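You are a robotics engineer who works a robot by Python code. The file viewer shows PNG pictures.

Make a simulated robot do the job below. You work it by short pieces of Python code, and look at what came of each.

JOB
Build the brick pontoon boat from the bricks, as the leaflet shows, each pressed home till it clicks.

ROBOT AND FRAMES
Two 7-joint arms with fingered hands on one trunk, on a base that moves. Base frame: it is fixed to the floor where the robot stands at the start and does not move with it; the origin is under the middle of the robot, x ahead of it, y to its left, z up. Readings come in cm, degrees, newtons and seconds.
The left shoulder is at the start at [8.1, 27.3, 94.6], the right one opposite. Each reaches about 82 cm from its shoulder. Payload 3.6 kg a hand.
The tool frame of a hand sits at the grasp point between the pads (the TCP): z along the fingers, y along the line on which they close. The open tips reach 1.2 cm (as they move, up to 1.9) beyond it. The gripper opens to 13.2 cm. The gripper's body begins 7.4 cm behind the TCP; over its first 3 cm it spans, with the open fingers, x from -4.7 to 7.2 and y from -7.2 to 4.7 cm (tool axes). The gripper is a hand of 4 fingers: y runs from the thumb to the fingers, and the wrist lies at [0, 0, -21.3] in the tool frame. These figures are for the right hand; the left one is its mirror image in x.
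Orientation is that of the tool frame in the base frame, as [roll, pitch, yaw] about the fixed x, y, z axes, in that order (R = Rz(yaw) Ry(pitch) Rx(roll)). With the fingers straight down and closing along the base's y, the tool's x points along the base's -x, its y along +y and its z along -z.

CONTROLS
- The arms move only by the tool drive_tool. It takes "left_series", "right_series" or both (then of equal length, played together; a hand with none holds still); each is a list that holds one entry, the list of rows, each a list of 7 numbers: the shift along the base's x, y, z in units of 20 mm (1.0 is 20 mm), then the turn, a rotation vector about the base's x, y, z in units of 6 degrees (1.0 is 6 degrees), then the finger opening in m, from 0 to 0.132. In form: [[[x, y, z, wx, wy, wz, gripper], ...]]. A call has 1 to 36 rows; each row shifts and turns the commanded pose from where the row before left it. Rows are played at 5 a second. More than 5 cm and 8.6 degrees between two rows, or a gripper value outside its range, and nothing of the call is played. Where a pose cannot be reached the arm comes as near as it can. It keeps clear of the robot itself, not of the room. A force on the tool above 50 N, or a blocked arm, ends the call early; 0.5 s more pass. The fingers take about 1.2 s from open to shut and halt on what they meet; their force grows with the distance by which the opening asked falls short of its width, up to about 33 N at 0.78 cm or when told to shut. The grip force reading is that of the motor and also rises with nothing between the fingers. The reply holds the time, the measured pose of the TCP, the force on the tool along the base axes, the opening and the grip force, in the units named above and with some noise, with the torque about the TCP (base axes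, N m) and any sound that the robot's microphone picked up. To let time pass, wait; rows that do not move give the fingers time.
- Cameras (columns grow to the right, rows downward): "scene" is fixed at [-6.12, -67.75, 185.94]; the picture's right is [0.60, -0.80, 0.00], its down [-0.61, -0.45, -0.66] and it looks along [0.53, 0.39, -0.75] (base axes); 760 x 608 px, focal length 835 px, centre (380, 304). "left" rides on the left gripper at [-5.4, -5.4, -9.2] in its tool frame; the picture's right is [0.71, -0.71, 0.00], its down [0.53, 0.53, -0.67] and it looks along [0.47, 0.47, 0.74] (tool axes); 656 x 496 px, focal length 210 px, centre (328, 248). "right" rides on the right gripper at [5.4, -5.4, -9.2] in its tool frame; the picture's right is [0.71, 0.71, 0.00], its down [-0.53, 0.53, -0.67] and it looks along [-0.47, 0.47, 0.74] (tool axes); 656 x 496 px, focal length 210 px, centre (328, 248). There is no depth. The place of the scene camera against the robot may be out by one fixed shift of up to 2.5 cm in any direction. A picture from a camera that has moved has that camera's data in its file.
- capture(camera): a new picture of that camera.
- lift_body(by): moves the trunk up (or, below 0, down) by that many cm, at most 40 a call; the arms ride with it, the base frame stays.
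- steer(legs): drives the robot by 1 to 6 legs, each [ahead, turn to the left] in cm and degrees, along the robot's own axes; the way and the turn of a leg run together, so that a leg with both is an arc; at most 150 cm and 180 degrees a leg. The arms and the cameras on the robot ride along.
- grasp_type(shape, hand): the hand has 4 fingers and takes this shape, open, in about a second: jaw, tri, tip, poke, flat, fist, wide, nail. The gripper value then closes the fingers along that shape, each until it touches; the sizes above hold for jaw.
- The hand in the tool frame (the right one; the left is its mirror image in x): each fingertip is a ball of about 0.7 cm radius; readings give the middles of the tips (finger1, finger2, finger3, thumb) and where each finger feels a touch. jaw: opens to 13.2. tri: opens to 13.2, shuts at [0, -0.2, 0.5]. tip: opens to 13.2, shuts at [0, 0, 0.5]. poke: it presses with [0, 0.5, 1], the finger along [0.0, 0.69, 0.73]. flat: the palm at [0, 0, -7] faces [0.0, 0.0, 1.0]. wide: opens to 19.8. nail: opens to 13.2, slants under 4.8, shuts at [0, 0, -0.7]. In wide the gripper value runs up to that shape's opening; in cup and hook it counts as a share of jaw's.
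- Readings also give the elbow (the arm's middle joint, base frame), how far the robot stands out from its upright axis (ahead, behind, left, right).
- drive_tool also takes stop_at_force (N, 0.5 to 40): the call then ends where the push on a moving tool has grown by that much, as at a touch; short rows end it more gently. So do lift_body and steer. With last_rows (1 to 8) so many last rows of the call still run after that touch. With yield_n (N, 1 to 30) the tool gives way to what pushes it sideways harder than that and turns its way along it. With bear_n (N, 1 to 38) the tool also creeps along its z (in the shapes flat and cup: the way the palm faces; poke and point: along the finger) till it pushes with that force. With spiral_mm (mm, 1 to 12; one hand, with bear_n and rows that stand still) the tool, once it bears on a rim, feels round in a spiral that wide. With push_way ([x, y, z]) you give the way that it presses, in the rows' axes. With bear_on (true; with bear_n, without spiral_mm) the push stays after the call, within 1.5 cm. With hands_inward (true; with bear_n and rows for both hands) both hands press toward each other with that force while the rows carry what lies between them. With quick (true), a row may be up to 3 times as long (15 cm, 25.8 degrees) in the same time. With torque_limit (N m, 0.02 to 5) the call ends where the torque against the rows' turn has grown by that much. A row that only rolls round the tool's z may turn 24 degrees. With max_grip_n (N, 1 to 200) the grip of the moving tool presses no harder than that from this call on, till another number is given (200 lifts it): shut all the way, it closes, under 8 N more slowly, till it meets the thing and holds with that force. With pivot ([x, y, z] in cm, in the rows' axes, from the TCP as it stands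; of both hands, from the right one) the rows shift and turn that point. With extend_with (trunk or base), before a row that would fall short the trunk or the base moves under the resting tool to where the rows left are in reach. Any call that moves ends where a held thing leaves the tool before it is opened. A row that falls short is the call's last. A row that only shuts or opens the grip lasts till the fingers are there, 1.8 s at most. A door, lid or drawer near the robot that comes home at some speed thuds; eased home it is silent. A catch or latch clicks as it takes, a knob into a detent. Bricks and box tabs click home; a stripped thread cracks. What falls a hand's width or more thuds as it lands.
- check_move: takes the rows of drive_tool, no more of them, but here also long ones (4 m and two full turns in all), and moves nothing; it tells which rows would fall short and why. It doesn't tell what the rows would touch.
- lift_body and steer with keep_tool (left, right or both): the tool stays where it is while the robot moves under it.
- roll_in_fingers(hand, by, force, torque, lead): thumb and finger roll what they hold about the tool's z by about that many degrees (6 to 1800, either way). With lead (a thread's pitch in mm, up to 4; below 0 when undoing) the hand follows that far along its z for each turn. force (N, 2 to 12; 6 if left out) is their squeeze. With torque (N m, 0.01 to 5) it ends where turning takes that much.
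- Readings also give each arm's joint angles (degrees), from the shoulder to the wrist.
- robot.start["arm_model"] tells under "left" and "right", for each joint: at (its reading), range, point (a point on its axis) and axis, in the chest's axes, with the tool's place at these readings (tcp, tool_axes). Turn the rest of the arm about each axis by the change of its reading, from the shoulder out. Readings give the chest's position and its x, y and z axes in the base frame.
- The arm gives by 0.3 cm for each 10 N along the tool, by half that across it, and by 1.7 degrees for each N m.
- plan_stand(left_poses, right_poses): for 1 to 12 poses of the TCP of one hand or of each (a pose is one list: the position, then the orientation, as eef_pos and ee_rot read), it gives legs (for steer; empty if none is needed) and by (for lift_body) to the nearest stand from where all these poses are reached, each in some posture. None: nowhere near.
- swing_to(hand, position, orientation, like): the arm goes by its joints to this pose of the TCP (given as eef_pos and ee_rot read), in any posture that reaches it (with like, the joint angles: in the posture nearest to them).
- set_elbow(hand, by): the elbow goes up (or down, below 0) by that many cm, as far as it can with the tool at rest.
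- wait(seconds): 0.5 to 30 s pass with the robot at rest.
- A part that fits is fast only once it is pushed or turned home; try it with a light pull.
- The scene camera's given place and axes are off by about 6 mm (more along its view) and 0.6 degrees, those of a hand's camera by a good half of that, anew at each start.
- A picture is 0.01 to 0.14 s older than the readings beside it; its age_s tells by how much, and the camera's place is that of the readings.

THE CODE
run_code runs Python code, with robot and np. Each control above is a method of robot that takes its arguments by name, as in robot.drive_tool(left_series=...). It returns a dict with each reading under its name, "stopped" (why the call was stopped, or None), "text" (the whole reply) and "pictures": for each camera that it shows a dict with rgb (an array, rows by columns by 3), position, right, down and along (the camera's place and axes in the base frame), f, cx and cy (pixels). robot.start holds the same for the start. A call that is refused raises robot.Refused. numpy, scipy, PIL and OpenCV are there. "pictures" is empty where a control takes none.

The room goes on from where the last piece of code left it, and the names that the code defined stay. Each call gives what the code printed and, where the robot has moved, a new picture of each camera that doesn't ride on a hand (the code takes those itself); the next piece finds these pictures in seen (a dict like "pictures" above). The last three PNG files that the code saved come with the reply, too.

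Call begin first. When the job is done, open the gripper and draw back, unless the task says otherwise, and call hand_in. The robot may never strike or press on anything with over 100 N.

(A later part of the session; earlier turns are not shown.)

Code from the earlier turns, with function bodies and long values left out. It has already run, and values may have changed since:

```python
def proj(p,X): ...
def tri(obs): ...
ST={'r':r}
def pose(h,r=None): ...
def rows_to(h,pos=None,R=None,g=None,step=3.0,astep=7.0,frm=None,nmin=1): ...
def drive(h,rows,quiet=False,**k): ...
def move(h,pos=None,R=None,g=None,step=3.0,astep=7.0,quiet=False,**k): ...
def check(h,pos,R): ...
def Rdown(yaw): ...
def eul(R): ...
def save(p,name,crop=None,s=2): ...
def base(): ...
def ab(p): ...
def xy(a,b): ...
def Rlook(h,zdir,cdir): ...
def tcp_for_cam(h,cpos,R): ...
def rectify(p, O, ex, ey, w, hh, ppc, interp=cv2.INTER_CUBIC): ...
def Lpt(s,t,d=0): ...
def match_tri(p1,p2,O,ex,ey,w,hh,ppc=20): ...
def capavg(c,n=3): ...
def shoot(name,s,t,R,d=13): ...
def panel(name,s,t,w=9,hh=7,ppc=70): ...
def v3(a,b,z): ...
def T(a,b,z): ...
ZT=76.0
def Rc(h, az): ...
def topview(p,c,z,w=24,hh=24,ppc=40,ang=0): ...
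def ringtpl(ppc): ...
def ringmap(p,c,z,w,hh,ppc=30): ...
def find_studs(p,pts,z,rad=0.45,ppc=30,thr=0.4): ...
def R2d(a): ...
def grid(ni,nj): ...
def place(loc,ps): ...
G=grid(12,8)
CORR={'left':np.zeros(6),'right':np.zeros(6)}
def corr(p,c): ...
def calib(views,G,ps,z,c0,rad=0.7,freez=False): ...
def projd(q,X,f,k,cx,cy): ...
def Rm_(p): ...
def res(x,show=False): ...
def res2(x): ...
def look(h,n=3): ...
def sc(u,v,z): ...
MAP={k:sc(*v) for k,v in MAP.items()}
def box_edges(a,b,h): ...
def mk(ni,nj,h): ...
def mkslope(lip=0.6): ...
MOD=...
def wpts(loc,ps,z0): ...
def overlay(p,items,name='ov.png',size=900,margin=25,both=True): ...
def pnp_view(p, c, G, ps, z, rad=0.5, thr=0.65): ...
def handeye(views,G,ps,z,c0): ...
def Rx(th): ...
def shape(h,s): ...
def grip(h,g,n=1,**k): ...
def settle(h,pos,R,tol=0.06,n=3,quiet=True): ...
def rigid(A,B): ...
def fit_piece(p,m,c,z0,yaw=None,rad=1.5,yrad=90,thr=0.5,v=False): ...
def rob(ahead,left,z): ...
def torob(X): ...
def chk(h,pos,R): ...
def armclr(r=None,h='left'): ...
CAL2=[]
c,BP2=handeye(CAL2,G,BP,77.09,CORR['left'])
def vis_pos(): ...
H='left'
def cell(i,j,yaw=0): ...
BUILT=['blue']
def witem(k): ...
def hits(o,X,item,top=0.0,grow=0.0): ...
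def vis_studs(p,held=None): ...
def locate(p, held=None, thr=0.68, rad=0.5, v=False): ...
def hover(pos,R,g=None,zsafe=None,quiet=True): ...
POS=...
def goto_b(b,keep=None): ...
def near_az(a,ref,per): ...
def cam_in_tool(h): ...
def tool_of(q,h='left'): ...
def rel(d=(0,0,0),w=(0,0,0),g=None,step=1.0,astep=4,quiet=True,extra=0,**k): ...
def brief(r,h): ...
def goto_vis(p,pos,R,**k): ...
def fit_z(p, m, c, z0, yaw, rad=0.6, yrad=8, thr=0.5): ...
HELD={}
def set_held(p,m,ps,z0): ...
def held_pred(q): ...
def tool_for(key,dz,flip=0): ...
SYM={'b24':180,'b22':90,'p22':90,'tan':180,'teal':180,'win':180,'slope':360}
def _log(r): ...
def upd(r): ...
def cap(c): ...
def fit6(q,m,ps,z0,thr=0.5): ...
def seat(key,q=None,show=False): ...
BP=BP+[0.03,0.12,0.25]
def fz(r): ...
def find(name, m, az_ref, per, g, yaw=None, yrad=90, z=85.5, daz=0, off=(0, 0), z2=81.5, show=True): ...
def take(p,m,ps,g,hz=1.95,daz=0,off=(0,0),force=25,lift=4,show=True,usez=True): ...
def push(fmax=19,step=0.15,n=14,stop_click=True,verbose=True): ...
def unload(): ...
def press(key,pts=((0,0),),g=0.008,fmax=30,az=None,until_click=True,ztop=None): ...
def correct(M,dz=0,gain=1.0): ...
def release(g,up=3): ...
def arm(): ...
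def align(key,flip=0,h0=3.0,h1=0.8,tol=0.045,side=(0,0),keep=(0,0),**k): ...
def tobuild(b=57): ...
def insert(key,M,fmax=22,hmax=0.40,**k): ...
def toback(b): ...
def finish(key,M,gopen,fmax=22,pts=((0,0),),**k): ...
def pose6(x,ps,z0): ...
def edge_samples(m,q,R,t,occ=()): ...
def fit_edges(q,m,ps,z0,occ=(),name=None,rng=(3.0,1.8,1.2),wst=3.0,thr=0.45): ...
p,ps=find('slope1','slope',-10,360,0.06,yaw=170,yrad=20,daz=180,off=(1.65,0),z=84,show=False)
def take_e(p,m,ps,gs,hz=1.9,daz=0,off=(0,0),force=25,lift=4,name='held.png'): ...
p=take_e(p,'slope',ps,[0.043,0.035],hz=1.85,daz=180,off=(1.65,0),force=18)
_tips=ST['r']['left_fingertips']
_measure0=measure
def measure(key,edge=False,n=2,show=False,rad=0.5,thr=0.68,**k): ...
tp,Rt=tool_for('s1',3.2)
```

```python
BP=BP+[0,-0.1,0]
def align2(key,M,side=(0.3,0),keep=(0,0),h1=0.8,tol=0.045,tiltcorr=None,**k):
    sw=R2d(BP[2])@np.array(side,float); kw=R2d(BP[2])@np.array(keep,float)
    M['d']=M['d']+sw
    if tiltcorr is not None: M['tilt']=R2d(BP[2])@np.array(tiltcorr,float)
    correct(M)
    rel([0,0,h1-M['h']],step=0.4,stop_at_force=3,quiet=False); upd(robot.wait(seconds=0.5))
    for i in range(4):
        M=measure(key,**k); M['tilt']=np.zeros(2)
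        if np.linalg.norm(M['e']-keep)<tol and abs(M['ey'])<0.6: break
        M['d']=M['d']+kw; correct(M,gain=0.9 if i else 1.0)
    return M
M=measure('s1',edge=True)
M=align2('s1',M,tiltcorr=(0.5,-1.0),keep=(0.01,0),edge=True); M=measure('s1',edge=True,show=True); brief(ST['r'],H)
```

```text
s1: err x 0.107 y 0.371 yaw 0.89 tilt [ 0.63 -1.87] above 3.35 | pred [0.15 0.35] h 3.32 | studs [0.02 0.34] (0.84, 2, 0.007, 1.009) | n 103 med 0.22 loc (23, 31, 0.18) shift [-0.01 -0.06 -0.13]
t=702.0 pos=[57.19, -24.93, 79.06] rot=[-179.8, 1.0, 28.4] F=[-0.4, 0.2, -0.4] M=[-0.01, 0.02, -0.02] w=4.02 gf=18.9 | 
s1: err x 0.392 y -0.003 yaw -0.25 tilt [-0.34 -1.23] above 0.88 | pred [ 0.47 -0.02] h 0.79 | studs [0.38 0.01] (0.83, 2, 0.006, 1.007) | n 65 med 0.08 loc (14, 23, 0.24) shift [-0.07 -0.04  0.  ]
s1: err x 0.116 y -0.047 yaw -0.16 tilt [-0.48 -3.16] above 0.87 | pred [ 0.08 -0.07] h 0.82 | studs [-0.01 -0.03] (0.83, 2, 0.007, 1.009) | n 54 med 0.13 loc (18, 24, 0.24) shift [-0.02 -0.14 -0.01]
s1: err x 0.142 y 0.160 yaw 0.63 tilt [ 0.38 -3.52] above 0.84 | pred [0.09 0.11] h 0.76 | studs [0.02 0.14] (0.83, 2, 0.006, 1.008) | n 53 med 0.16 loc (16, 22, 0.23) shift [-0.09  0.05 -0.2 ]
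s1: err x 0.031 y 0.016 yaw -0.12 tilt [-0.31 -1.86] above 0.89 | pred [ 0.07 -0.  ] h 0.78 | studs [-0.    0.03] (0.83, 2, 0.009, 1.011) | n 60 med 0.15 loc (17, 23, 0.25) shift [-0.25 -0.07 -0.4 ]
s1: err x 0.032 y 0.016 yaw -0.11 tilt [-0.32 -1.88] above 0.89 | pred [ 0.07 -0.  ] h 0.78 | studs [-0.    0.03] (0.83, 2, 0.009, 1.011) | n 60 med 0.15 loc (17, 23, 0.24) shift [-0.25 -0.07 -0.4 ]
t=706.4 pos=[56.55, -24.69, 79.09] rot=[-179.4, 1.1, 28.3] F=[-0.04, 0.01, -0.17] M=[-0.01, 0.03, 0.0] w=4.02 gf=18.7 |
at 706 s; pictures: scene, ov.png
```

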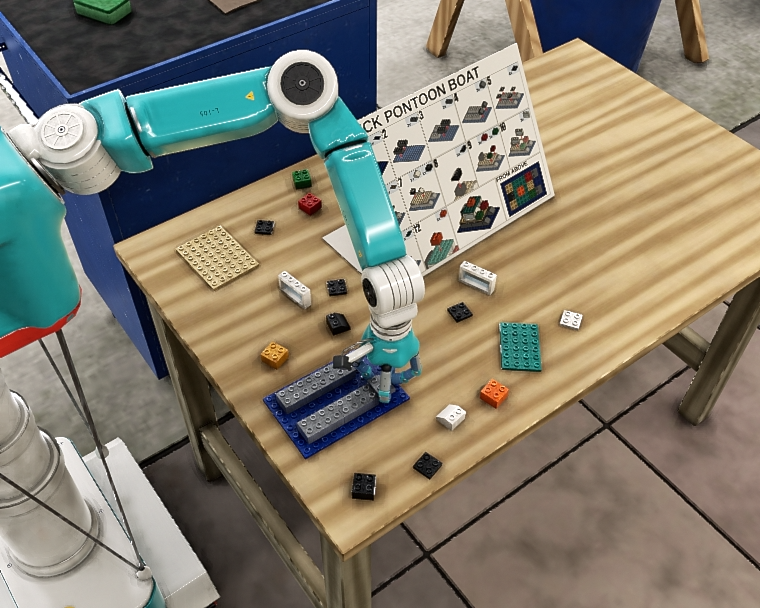

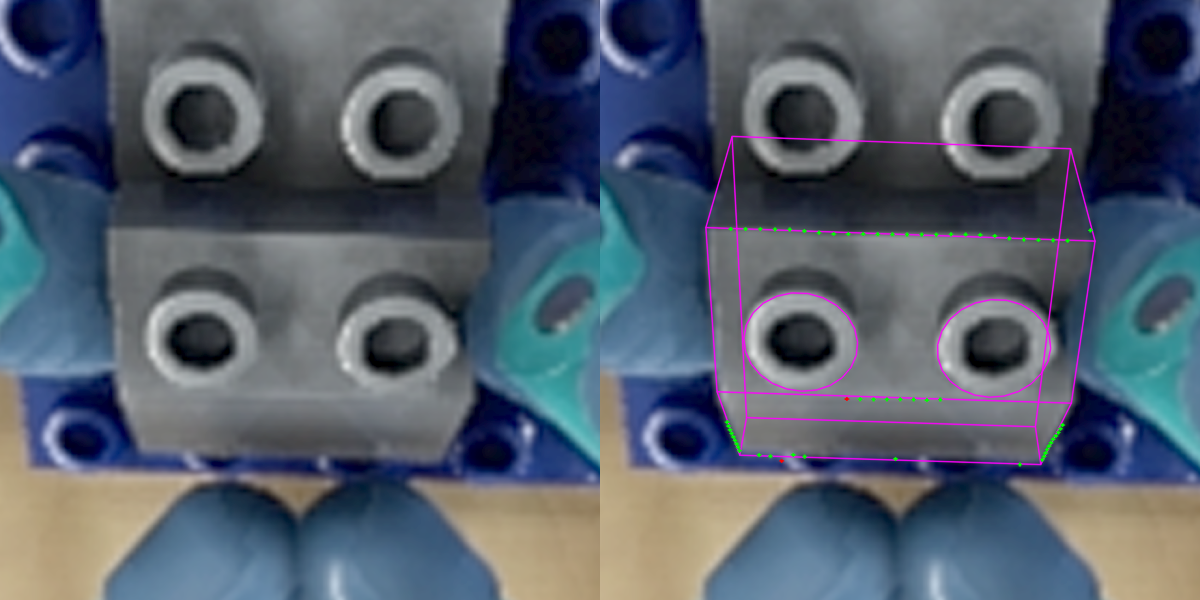

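```python
BP=BP+[-0.2,-0.05,-0.3]
r=rel([0,0,-1.0],step=0.07,stop_at_force=2.5,quiet=False)
M=measure('s1',edge=True)
if M['hs']<0.42 and np.linalg.norm(M['e'])<0.2:
    r,c,d=push(15,step=0.12); M=measure('s1',edge=True,show=True)
```

```text
t=709.3 pos=[56.52, -24.66, 78.5] rot=[-179.4, 1.1, 28.3] F=[-2.1, -0.5, 1.6] M=[0.01, 0.09, -0.02] w=4.02 gf=17.6 | stopped in row 12 (left hand): the force on the tool changed by as much as was asked; 
s1: err x 0.023 y -0.004 yaw -0.04 tilt [ 0.05 -1.3 ] above 0.32 | pred [ 0.11 -0.03] h 0.18 | studs [ 0.05 -0.01] (0.8, 2, 0.01, 1.012) | n 36 med 0.08 loc (18, 22, 0.21) shift [-0.15 -0.05 -0.21]
push [(3.9, 78.47), (5.7, 78.54), (6.4, 78.52), (8.2, 78.37), (10.1, 78.41), (9.8, 78.27), (12.1, 78.25), (14.0, 78.23), (16.5, 78.22)] [0.04, 1.43, 16.5] [0.23, 0.25, -0.02]
s1: err x 0.052 y 0.005 yaw -0.06 tilt [ 0.64 -2.32] above 0.07 | pred [ 0.09 -0.04] h -0.17 | studs [ 0.09 -0.02] (0.78, 2, 0.018, 1.023) | n 34 med 0.05 loc (17, 21, 0.19) shift [-0.06  0.1  -0.22]
at 719 s; pictures: scene, ov.png
```

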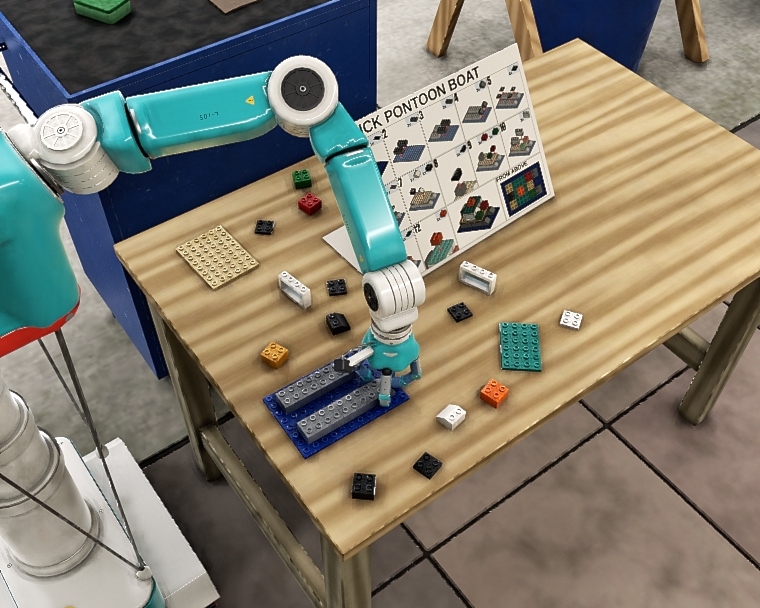

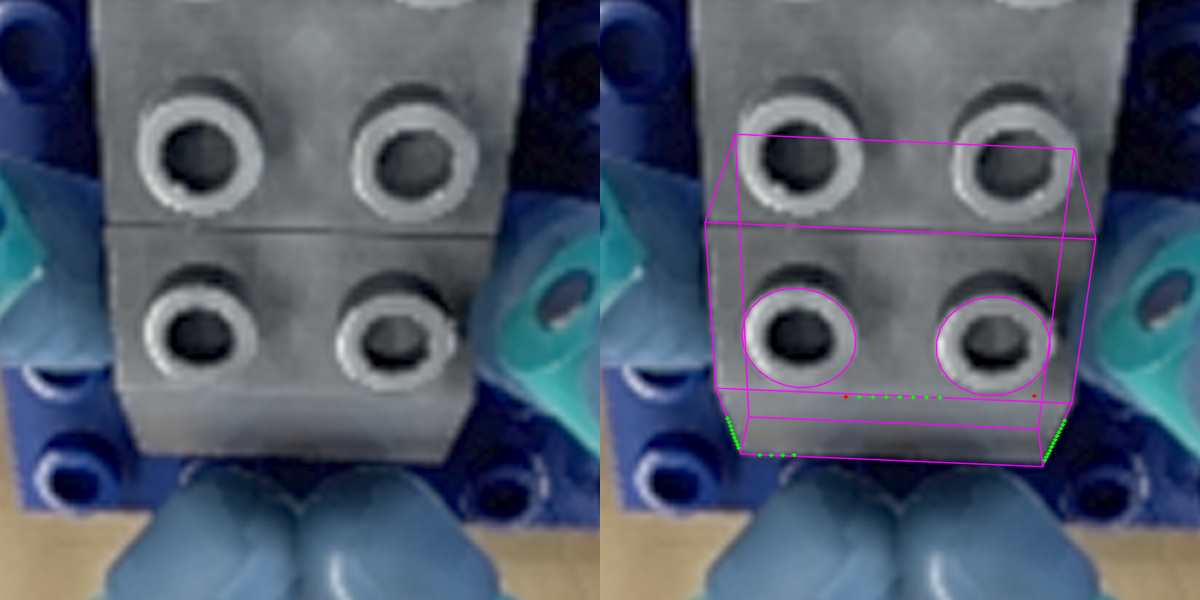

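```python
release(0.056)
def seat_e(key,show=False):
    p=look(H,3); q=locate(p,None if key in BUILT else witem(key)); m,pt,zt=witem(key)
    ps,z0,tl,inf=fit_edges(q,m,pt,zt,occ=[witem(b) for b in BUILT if b!=key],name='ov.png' if show else None)
    pl,qq=fit_piece(q,m,pt[:2],zt,yaw=pt[2],rad=0.4,yrad=5,thr=0.45); Ri=R2d(-BP[2])
    print(f"seat {key}: d {Ri@(ps[:2]-pt[:2])} dz {z0-zt:.2f} tilt {tl} yaw {ps[2]-pt[2]:.2f} n {inf['n']} med {inf['med']} | studs at z0 {Ri@(pl[:2]-pt[:2])} {qq} loc {q['info']} shift {q['bp']-BP}")
    return q
q=seat_e('s1')
c=press('s1',pts=((0.1,0),),fmax=28); grip(H,0.056,quiet=True); upd(robot.wait(seconds=0.5)); q=seat_e('s1',True); print(c)
```

```text
seat s1: d [-0.01  0.02] dz 0.12 tilt [ 0.69 -1.83] yaw 0.14 n 74 med 0.1 | studs at z0 [-0.04 -0.01] (0.81, 2, 0.004, 1.005) loc (21, 24, 0.24) shift [-0.06  0.04 -0.01]
t=731.4 pos=[55.34, -24.63, 80.19] rot=[-179.2, 1.1, 28.4] F=[-0.7, 0.6, 3.1] M=[-0.02, 0.03, -0.05] w=0.88 gf=0.2 | stopped in row 8 (left hand): the force on the tool changed by as much as was asked; 
   SOUND: heard: click
push [(4.7, 80.29), (6.2, 80.29), (9.3, 80.19), (12.1, 80.17), (14.4, 80.15)] [0.81, 1.38, 14.44] [0.09, 0.07, -0.01]
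seat s1: d [-0.05  0.02] dz 0.09 tilt [ 0.59 -0.47] yaw -0.00 n 85 med 0.08 | studs at z0 [-0.01 -0.02] (0.77, 2, 0.006, 0.992) loc (25, 30, 0.2) shift [-0.07  0.06  0.02]
True
at 738 s; pictures: scene, ov.png
```

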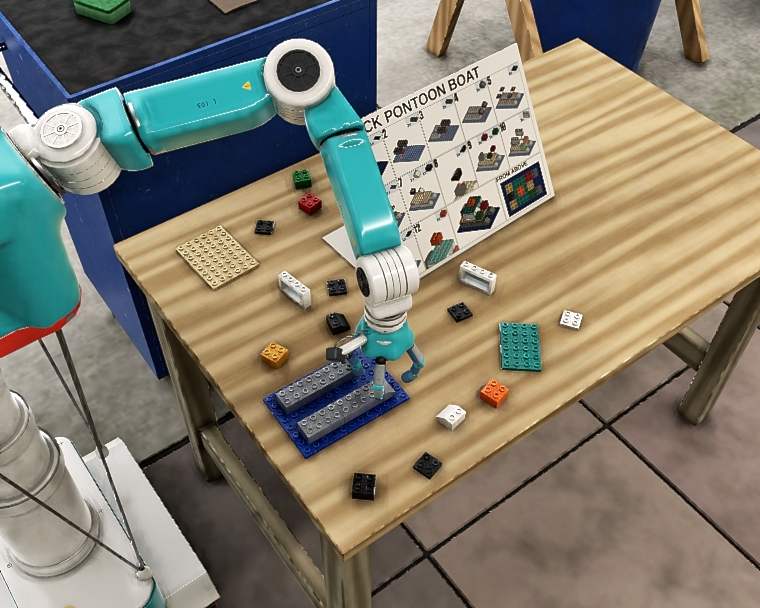

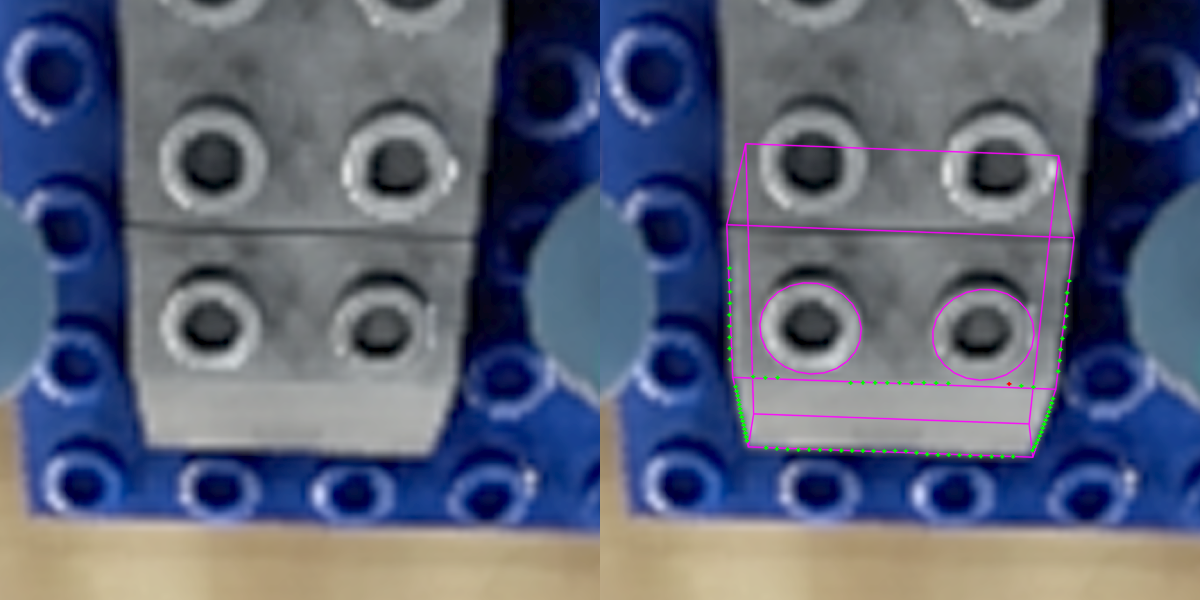

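```python
BUILT.append('s1'); BP=BP+[-0.06,0.04,-0.05]
toback(76)
r=move(H,T(22,58,88),Rc(H,-150),quiet=True); arm()
r=move(H,T(33,63,87),Rc(H,-197),quiet=True); arm()
print(chk(H,T(46,60,84),Rc(H,-197)),chk(H,T(48,58,78),Rc(H,-197)))
r=move(H,T(42,62,86),Rc(H,-197),step=2,quiet=True); r=upd(robot.wait(seconds=0.5)); arm()
p=look(H); save(p,'left.png',s=2,crop=(78,0,578,330))
ps,q=fit_piece(p,'slope',MAP['slope2'],ZT,yaw=0,yrad=180,rad=2.5); print(ps,q,ab(ps))
for nm,m in [('green','b22'),('red','b22')]: print(nm,MAP[nm],fit_piece(p,m,MAP[nm],ZT))
```

```text
tcp [14.04 24.77] 88.12 elbow [25.16 48.5 ] 121.59 [81.6, 105.2, -98.1, 123.8, -86.3, 64.9, -13.2] clr [12.4 12.8 17.8 27.4]
base None [-32.77  76.49] -106.4 tcp [13.8  43.94] [81.6, 105.0, -98.1, 123.7, -86.3, 64.8, -13.3] [20.4 12.3 14.1 17.5]
tcp [13.8  43.94] 87.94 elbow [25.27 67.73] 121.26 [81.6, 105.0, -98.1, 123.7, -86.3, 64.8, -13.3] clr [20.4 12.3 14.1 17.5]
tcp [21.86 58.02] 88.08 elbow [22.29 82.83] 124.38 [75.6, 133.9, -105.8, 130.9, -85.8, 58.2, -81.2] clr [33.7  9.8  9.7 14.6]
tcp [33.16 63.04] 86.97 elbow [21.79 84.5 ] 123.61 [78.8, 137.0, -116.2, 109.9, -76.8, 56.5, -156.2] clr [34.5  9.6  9.9 15.3]
left hand would fall short: row 3 (row 3: joint 3, 7 at its end (1 is at the shoulder); short by 2.5 cm and 0.0 degrees; another posture of the arm reaches the last pose; with extend_with the robot looks for a place from which the left hand would fall short: row 3, 4 (row 3: joint 3, 7 at its end (1 is at the shoulder); short by 3.1 cm and 0.0 degrees; another posture of the arm reaches the last pose; with extend_with the robot looks for a place from which 
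tcp [41.98 62.04] 86.15 elbow [24.02 80.33] 120.71 [92.6, 128.1, -129.6, 84.9, -68.3, 60.0, -172.6] clr [30.3  8.   8.5 13.2]
[ 91.91   7.91 -14.94] (0.81, 2, 0.011, 0.986) [45.99 58.25]
green [86.95 18.72] (array([ 86.63,  18.32, -37.28]), (0.7, 4, 0.029, 0.989))
red [82.36 12.6 ] (array([82.06, 12.43, -3.99]), (0.86, 4, 0.009, 0.996))
at 751 s; pictures: scene, left.png
```

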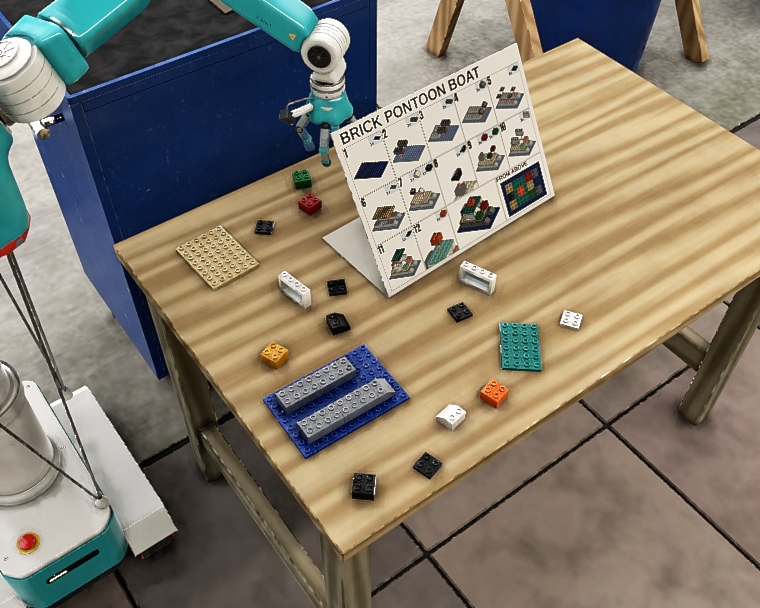

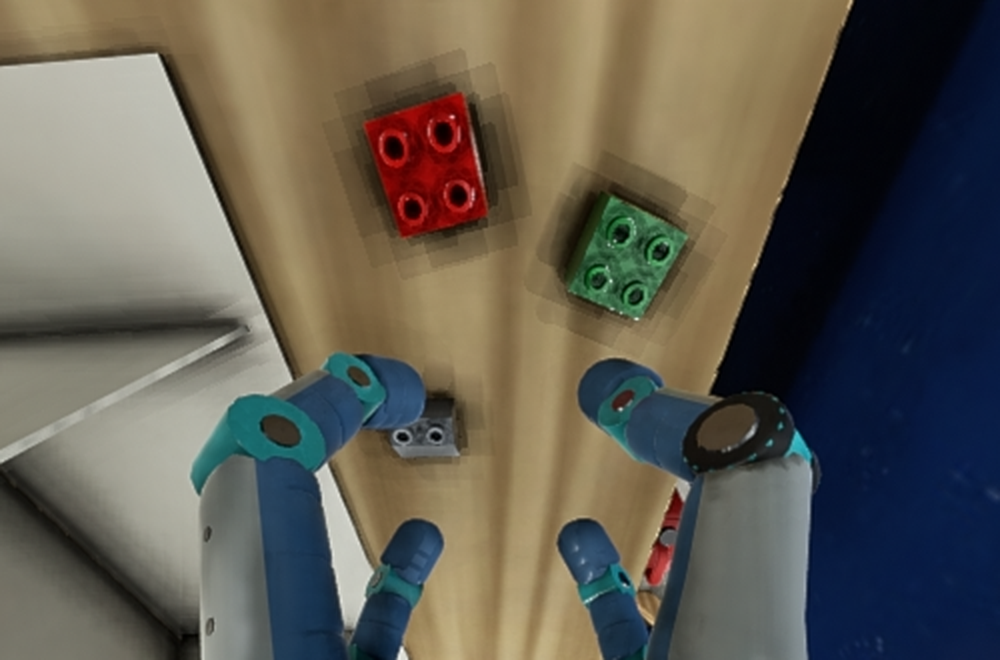

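```python
POS['slope2']=ps.copy(); POS['green']=np.array([86.63,18.32,-37.28]); POS['red']=np.array([82.06,12.43,-3.99])
r=move(H,T(32,64,88),Rc(H,-150),quiet=True); arm()
r=move(H,T(32,64,88),Rc(H,-40),astep=8,quiet=True); arm()
r=move(H,T(40,63,87),Rc(H,60),astep=8,quiet=True); arm()
r=upd(robot.set_elbow(hand='left',by=10)); arm()
gp=np.r_[place(np.array([[1.65,0]]),ps)[0],77.85]
print(chk(H,gp+[0,0,5],Rc(H,165))); print(chk(H,gp,Rc(H,165))); print(chk(H,gp,Rc(H,75)))
```

```text
tcp [32.01 64.09] 87.85 elbow [20.62 86.23] 124.14 [77.3, 140.5, -113.5, 113.9, -77.9, 57.8, -107.8] clr [35.8 11.  11.1 10.8]
tcp [32.11 63.79] 87.94 elbow [20.81 84.63] 126.23 [66.8, 138.4, -108.1, 113.7, -72.2, 52.3, 0.1] clr [35.6 10.8 10.8 11. ]
tcp [39.98 63.08] 87.03 elbow [22.85 79.2 ] 125.61 [56.7, 127.6, -106.1, 92.8, -54.9, 50.1, 81.2] clr [31.9  9.4  9.6 20.2]
tcp [39.98 63.1 ] 87.06 elbow [21.89 72.94] 129.05 [4.6, 128.0, -72.2, 92.9, -25.6, 39.7, 63.9] clr [30.   9.4  9.6 20.1]
every row is in reach
every row is in reach
every row is in reach
at 761 s; pictures: scene
```

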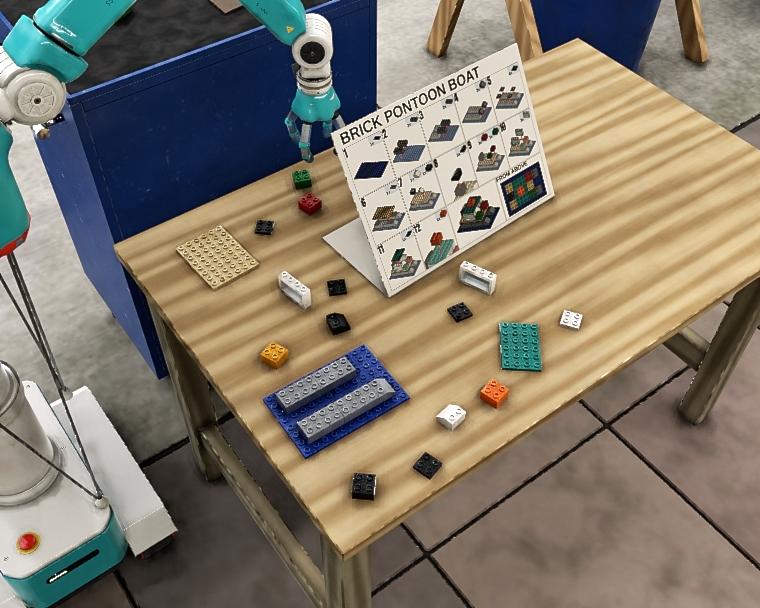

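```python
r=move(H,T(44,61,85),Rc(H,130),astep=8,quiet=True); arm()
r=move(H,gp+[0,0,3.7],Rc(H,165),g=0.06,step=1,astep=6,quiet=False); r=upd(robot.wait(seconds=0.6)); arm()
p=look(H); ps,q=fit_piece(p,'slope',ps[:2],ZT,yaw=-15,yrad=10,rad=0.8); print(ps,q)
print(fit_edges(p,'slope',ps,ZT,name='find.png'))
```

```text
tcp [43.81 61.04] 84.98 elbow [24.4  71.33] 124.99 [-11.9, 119.7, -55.1, 78.0, -23.9, 45.2, 132.7] clr [25.6  6.7  7.4 16.3]
t=764.8 pos=[93.54, 7.48, 81.48] rot=[179.7, -0.3, 29.8] F=[-0.4, 1.1, 0.8] M=[-0.03, 0.03, -0.01] w=6.0 gf=0.1 | 
tcp [47.69 58.14] 81.53 elbow [26.22 71.31] 117.64 [11.0, 105.2, -64.9, 60.4, -40.7, 55.0, 172.8] clr [20.9  3.3  4.3 11.7]
[ 91.79   8.   -15.01] (0.81, 2, 0.001, 0.998)
(array([ 91.8 ,   7.98, -15.21]), np.float64(76.01362506024903), array([-0.22, -0.04]), {'n': 157, 'ns': 2, 'med': 0.17, 'edges': {2: 0.39, 6: 0.02, 7: 0.04, 8: -0.18, 9: -0.16, 10: 0.14, 11: 0.13, 12: -0.1, 13: 0.86, 14: -0.13}})
at 765 s; pictures: scene, find.png
```

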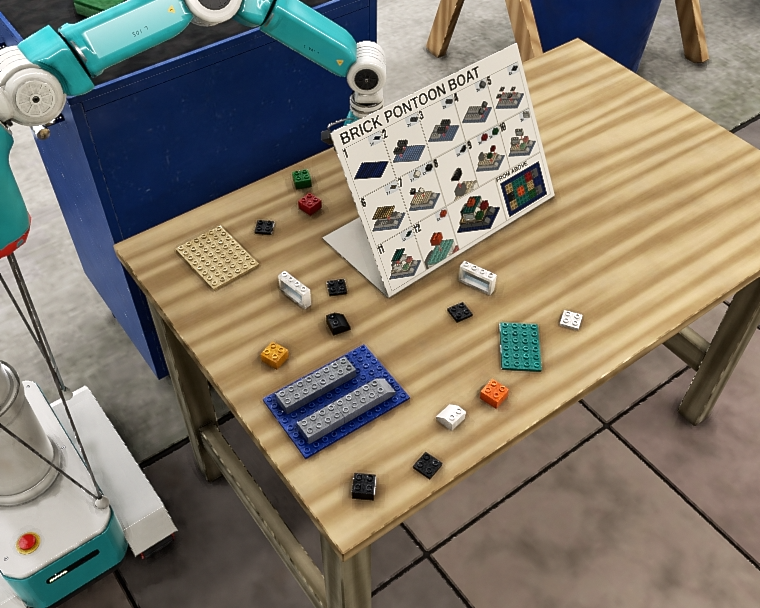

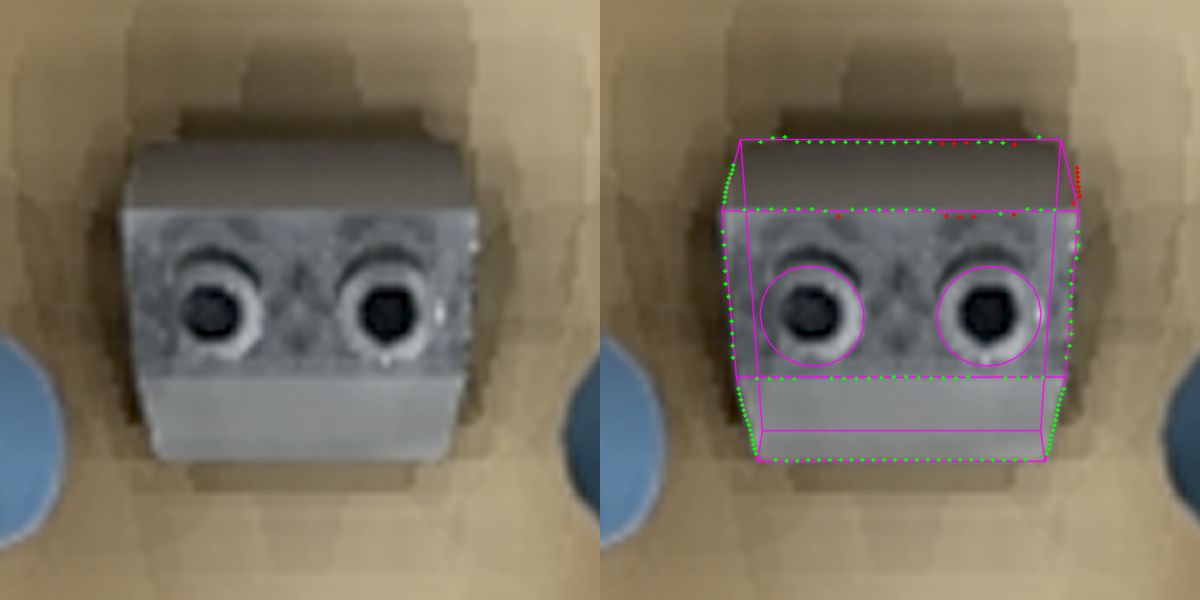

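```python
p=take_e(p,'slope',ps,[0.043,0.035],hz=1.95,daz=180,off=(1.65,0),force=18); arm()
r=move(H,T(40,63,86),Rc(H,120),step=1.5,astep=6,quiet=True); arm()
r=move(H,T(30,63,88),Rc(H,30),astep=8,quiet=True); arm()
r=move(H,T(20,55,88),Rc(H,-107),astep=8,quiet=True); arm()
```

```text
t=767.2 pos=[93.48, 7.49, 77.8] rot=[-180.0, -0.2, 30.2] F=[-0.3, -0.4, 0.7] M=[0.0, -0.01, 0.02] w=6.0 gf=0.0 | 
[[-2.99, -0.01, 0.5], [0.03, 0.96, -0.09], [0.91, -0.03, -0.15], [0.0, -2.38, 0.53]] [[-2.71, -0.16, 0.48], None, None, [-0.29, -2.17, 0.53]] 9.7 3.61
gripped (array([ 92.27,   7.52, -20.93]), np.float64(76.14275796587998), array([ 0.59, -2.02])) [93.48  7.5  77.95]
lifted (array([ 92.5 ,   7.48, -19.36]), np.float64(79.92822716134263), array([ 0.88, -1.61]), {'n': 107, 'ns': 2, 'med': 0.12, 'edges': {2: -0.05, 6: 0.22, 7: -0.1, 8: 0.07, 11: 0.37, 12: -0.38, 13: 0.1, 14: 0.05}}) expected z 80.07047232294978 (0.88, 2, 0.0, 0.999)
{'m': 'slope', 'off': array([-0.97, -0.63,  1.95]), 'dyaw': np.float64(-49.6537872104222)}
tcp [47.76 58.2 ] 81.91 elbow [26.22 71.33] 117.57 [10.9, 105.5, -64.7, 60.5, -40.7, 55.4, 173.3] clr [20.9  3.3  4.3 11.4]
tcp [39.75 63.07] 85.94 elbow [22.63 74.16] 127.78 [14.2, 126.0, -78.6, 92.9, -32.4, 40.4, 128.1] clr [29.8  9.   9.6 18.9]
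tcp [30.13 63.07] 87.93 elbow [19.37 77.62] 132.1 [26.2, 136.7, -82.7, 117.9, -53.5, 35.3, 63.4] clr [34.7 10.2 10.2 18.4]
tcp [19.98 54.79] 88.15 elbow [21.87 76.55] 128.17 [39.5, 127.6, -72.1, 130.7, -78.6, 49.1, -31.8] clr [31.7  9.4  9.3 10. ]
at 781 s; pictures: scene, held.png
```

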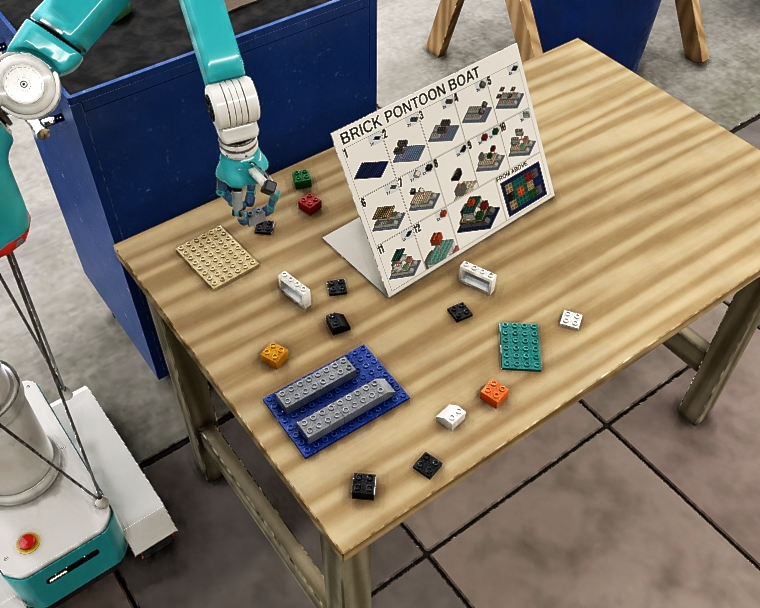

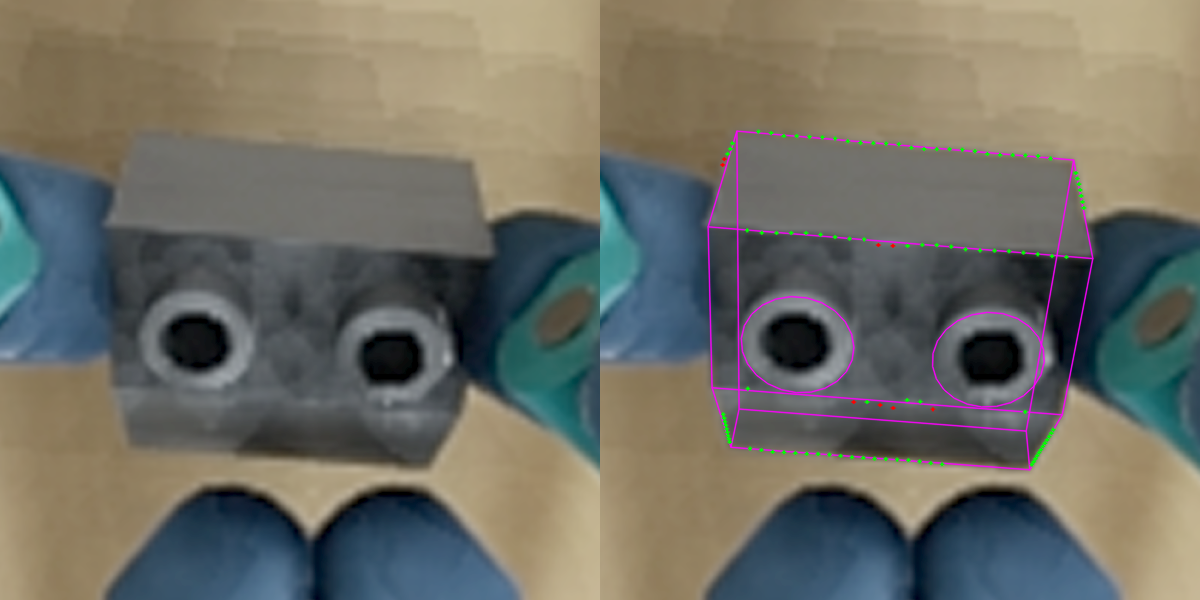

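```python
tobuild()
tp,Rt=tool_for('s2',3.2); r=hover(tp+[*(R2d(BP[2])@[0.3,0]),0],Rt,quiet=False); arm()
M=measure('s2',edge=True)
assert np.linalg.norm(M['e']-[0.3,0])<0.6
M=align2('s2',M,tiltcorr=(0.5,-1.0),keep=(0.06,0),tol=0.06,edge=True); M=measure('s2',edge=True,show=True); brief(ST['r'],H)
```

```text
tcp [15.91 45.29] 87.95 elbow [25.79 69.92] 121.1 [43.5, 108.4, -59.8, 122.5, -83.4, 65.5, -17.5] clr [21.8 11.  11.9 14.9]
base None [-32.45  56.96] -106.3 tcp [16.06 26.06] [43.4, 108.5, -59.9, 122.6, -83.5, 65.3, -17.6] [12.3 11.9 15.4 25.1]
tcp [16.06 26.06] 87.79 elbow [25.55 50.41] 121.4 [43.4, 108.5, -59.9, 122.6, -83.5, 65.3, -17.6] clr [12.3 11.9 15.4 25.1]
at [58.85, -18.41, 81.87] want [ 58.8  -18.43  81.79] [36.5, 101.0, -60.9, 106.8, -85.4, 60.2, -115.6] clr [ 8.2  7.8 10.3 21.2]
tcp [21.99 23.47] 81.87 elbow [26.35 48.67] 117.48 [36.5, 101.0, -60.9, 106.8, -85.4, 60.2, -115.6] clr [ 8.2  7.8 10.3 21.2]
s2: err x 0.201 y 0.216 yaw 2.63 tilt [ 0.39 -0.75] above 3.39 | pred [0.28 0.14] h 3.34 | studs [0.17 0.19] (0.84, 2, 0.005, 1.006) | n 108 med 0.19 loc (22, 25, 0.16) shift [-0.02 -0.08 -0.03]
t=791.6 pos=[58.89, -18.67, 79.25] rot=[-179.6, 0.9, 28.3] F=[-0.7, -0.6, 0.4] M=[0.02, -0.01, -0.02] w=3.84 gf=13.7 | 
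s2: err x 0.352 y 0.027 yaw -0.40 tilt [ 0.42 -1.28] above 0.89 | pred [ 0.42 -0.06] h 0.75 | studs [0.37 0.  ] (0.82, 2, 0.012, 1.015) | n 72 med 0.15 loc (16, 19, 0.15) shift [ 0.06 -0.01  0.  ]
s2: err x -0.013 y -0.022 yaw -0.15 tilt [ 0.74 -1.03] above 0.92 | pred [ 0.09 -0.11] h 0.73 | studs [ 0.04 -0.05] (0.81, 2, 0.01, 1.013) | n 70 med 0.14 loc (19, 23, 0.13) shift [-0.07 -0.01 -0.02]
s2: err x 0.099 y 0.007 yaw -0.07 tilt [ 0.68 -1.2 ] above 0.87 | pred [ 0.16 -0.08] h 0.75 | studs [ 0.11 -0.02] (0.82, 2, 0.01, 1.013) | n 67 med 0.18 loc (19, 22, 0.14) shift [-0.03 -0.04 -0.03]
s2: err x 0.098 y 0.008 yaw -0.08 tilt [ 0.69 -1.19] above 0.87 | pred [ 0.16 -0.08] h 0.75 | studs [ 0.11 -0.02] (0.82, 2, 0.01, 1.013) | n 67 med 0.17 loc (19, 22, 0.14) shift [-0.03 -0.04 -0.03]
t=794.6 pos=[58.56, -18.62, 79.22] rot=[-179.6, 0.9, 28.9] F=[-0.27, -0.29, -0.28] M=[0.0, -0.02, -0.01] w=3.83 gf=14.4 |
at 795 s; pictures: scene, ov.png
```

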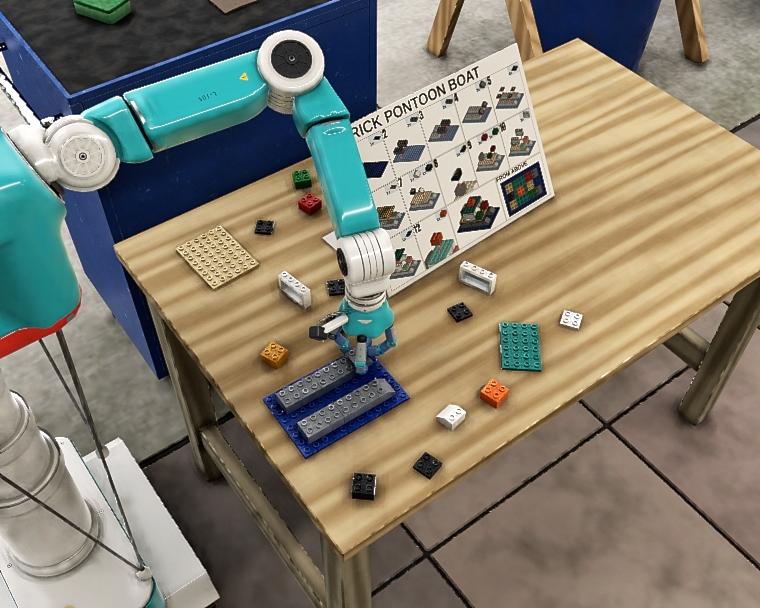

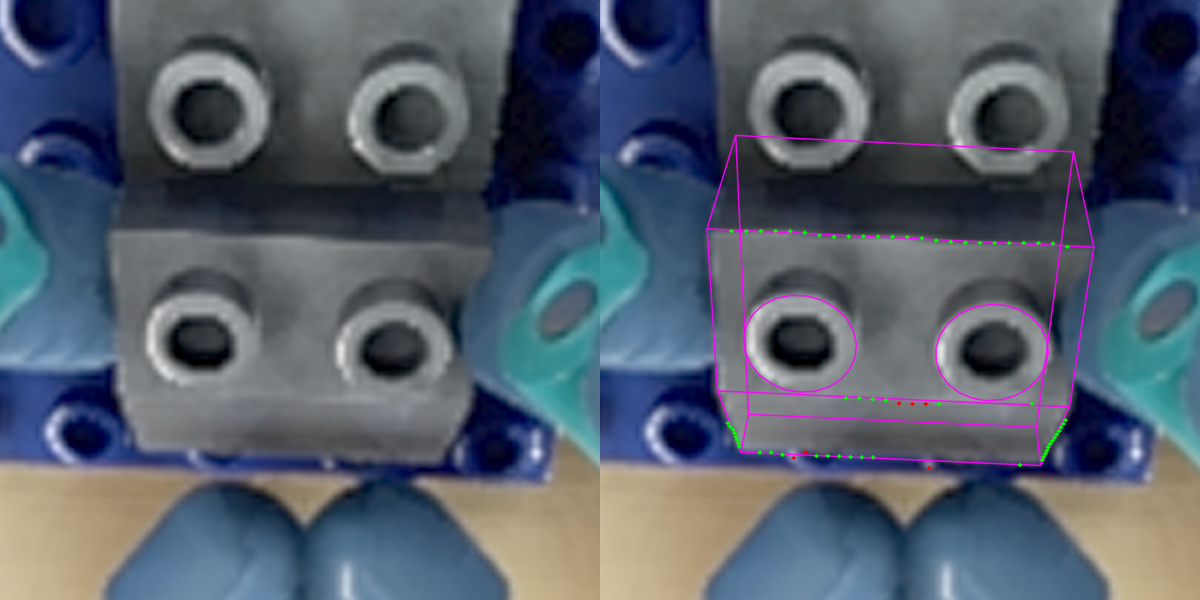

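```python
rel([*(R2d(BP[2])@[-0.09,0]),0])
r=rel([0,0,-1.0],step=0.07,stop_at_force=2.5,quiet=False)
M=measure('s2',edge=True)
if M['h']<0.42 and np.linalg.norm(M['e'])<0.15:
    r,c,d=push(13,step=0.12); M=measure('s2',edge=True)
    release(0.056); q=seat_e('s2')
    if not c: c=press('s2',pts=((0.1,0),),fmax=28); grip(H,0.056,quiet=True); upd(robot.wait(seconds=0.5))
    q=seat_e('s2',True)
    if c: BUILT.append('s2')
print(BUILT)
```

```text
t=798.0 pos=[58.63, -18.7, 78.68] rot=[-179.5, 0.9, 28.8] F=[1.1, 0.5, 1.8] M=[0.04, 0.04, -0.05] w=3.82 gf=12.1 | stopped in row 11 (left hand): the force on the tool changed by as much as was asked; 
s2: err x 0.008 y 0.003 yaw 0.30 tilt [ 0.1  -1.74] above 0.35 | pred [ 0.11 -0.11] h 0.16 | studs [0.04 0.  ] (0.81, 2, 0.012, 1.016) | n 33 med 0.07 loc (18, 22, 0.15) shift [ 0.   -0.09  0.1 ]
push [(3.5, 78.65), (5.4, 78.55), (7.5, 78.51), (7.6, 78.5), (9.6, 78.46), (9.9, 78.29), (10.9, 78.22), (12.2, 78.21), (13.7, 78.19)] [1.04, 0.78, 13.68] [0.17, 0.24, -0.01]
s2: err x 0.029 y 0.009 yaw 0.16 tilt [ 0.46 -1.71] above 0.04 | pred [ 0.08 -0.1 ] h -0.31 | studs [ 0.17 -0.01] (0.75, 2, 0.031, 1.039) | n 36 med 0.07 loc (16, 19, 0.14) shift [ 0.03  0.01 -0.01]
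seat s2: d [-0.03  0.03] dz 0.14 tilt [ 0.99 -1.64] yaw 0.04 n 86 med 0.09 | studs at z0 [-0.03 -0.01] (0.82, 2, 0.005, 1.007) loc (20, 22, 0.14) shift [0.08 0.16 0.58]
t=820.1 pos=[57.56, -18.21, 80.2] rot=[-179.6, 0.9, 29.0] F=[-0.5, -0.4, 3.4] M=[0.06, 0.02, 0.0] w=0.81 gf=0.2 | stopped in row 8 (left hand): the force on the tool changed by as much as was asked; 
   SOUND: heard: click
push [(5.5, 80.17), (8.7, 80.19), (10.1, 80.19), (13.8, 80.17)] [0.26, 2.15, 13.84] [0.16, 0.08, -0.01]
seat s2: d [-0.06  0.02] dz 0.16 tilt [ 0.58 -0.45] yaw -0.10 n 86 med 0.1 | studs at z0 [ 0.01 -0.02] (0.81, 2, 0.002, 0.998) loc (23, 27, 0.19) shift [0.01 0.02 0.59]
['blue', 'g1', 'g2', 'g3', 'g4', 's1', 's2']
at 826 s; pictures: scene, ov.png
```

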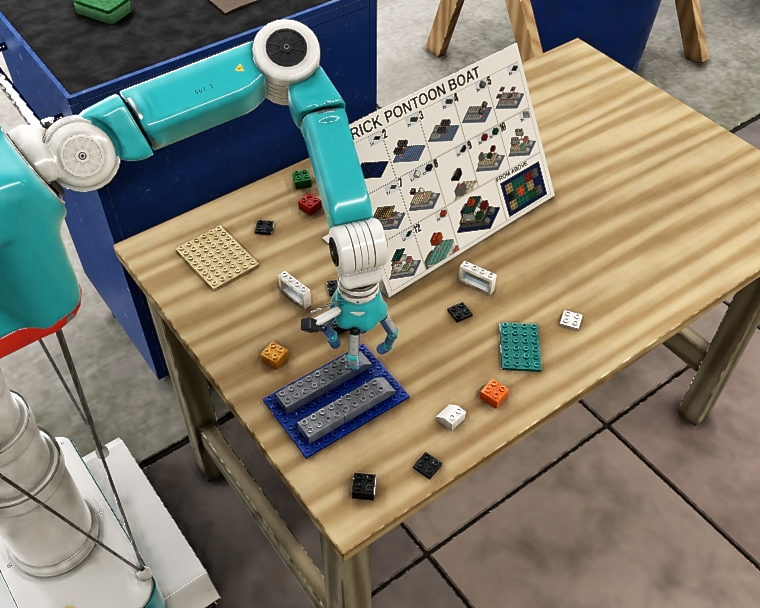

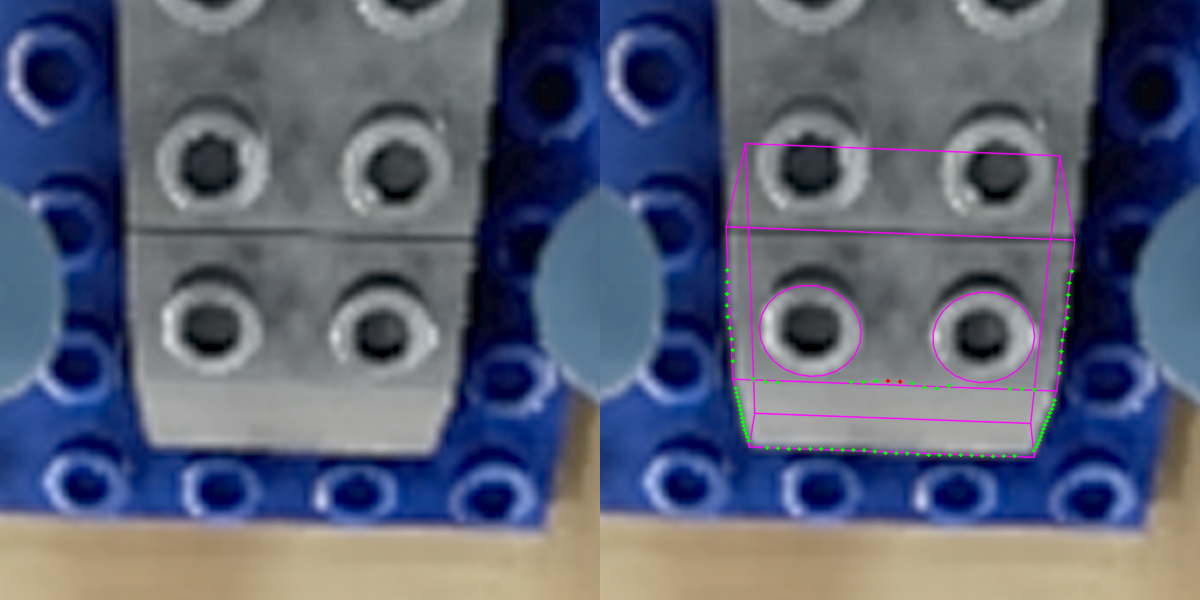

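```python
BP=BP+[0.03,0.05,0.55]
r=hover(T(16,22,88),Rc(H,-107),g=0.06); r=upd(robot.set_elbow(hand='left',by=3)); arm()
goto_b(47)
p,ps=find('bp1','p22',-107,90,0.06,yrad=45,daz=180,off=(2.0,0),z=83,z2=80.5,show=False); arm()
print(fit_edges(p,'p22',ps,ZT,name='find.png'))
```

```text
tcp [16.07 22.04] 87.94 elbow [25.4  47.38] 120.64 [75.3, 102.5, -90.5, 116.2, -83.5, 66.4, -18.0] clr [11.5 12.1 17.5 28. ]
base None [-32.36  46.86] -106.0 tcp [16.04 12.  ] [75.2, 102.5, -90.4, 116.2, -83.5, 66.4, -18.0] [14.5 15.5 24.  35.6]
at [48.95, -37.64, 83.1] want [ 48.9  -37.57  83.  ] [71.2, 84.0, -89.0, 89.7, -81.4, 65.4, -27.1] clr [18.2 19.2 29.4 40.7]
bp1 [ 49.12 -37.4   -2.83] (0.51, 2, 0.002, 1.002)
at [49.02, -35.64, 80.3] want [ 49.22 -35.4   80.5 ] [67.9, 84.5, -90.7, 93.3, -84.0, 60.5, -10.2] clr [17.3 18.3 27.6 37.4]
bp1 [  49.13  -37.5  -272.02] (0.63, 4, 0.019, 1.011)
tcp [17.58  4.13] 80.3 elbow [23.83 29.06] 115.85 [67.9, 84.5, -90.7, 93.3, -84.0, 60.5, -10.2] clr [17.3 18.3 27.6 37.4]
(array([  49.14,  -37.38, -272.01]), np.float64(75.74674527989337), array([0.03, 0.53]), {'n': 116, 'ns': 4, 'med': 0.06, 'edges': {1: -0.02, 2: -0.08, 4: -0.05, 7: -0.07, 9: 0.02, 10: -0.04, 11: -0.02}})
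at 838 s; pictures: scene, find.png
```

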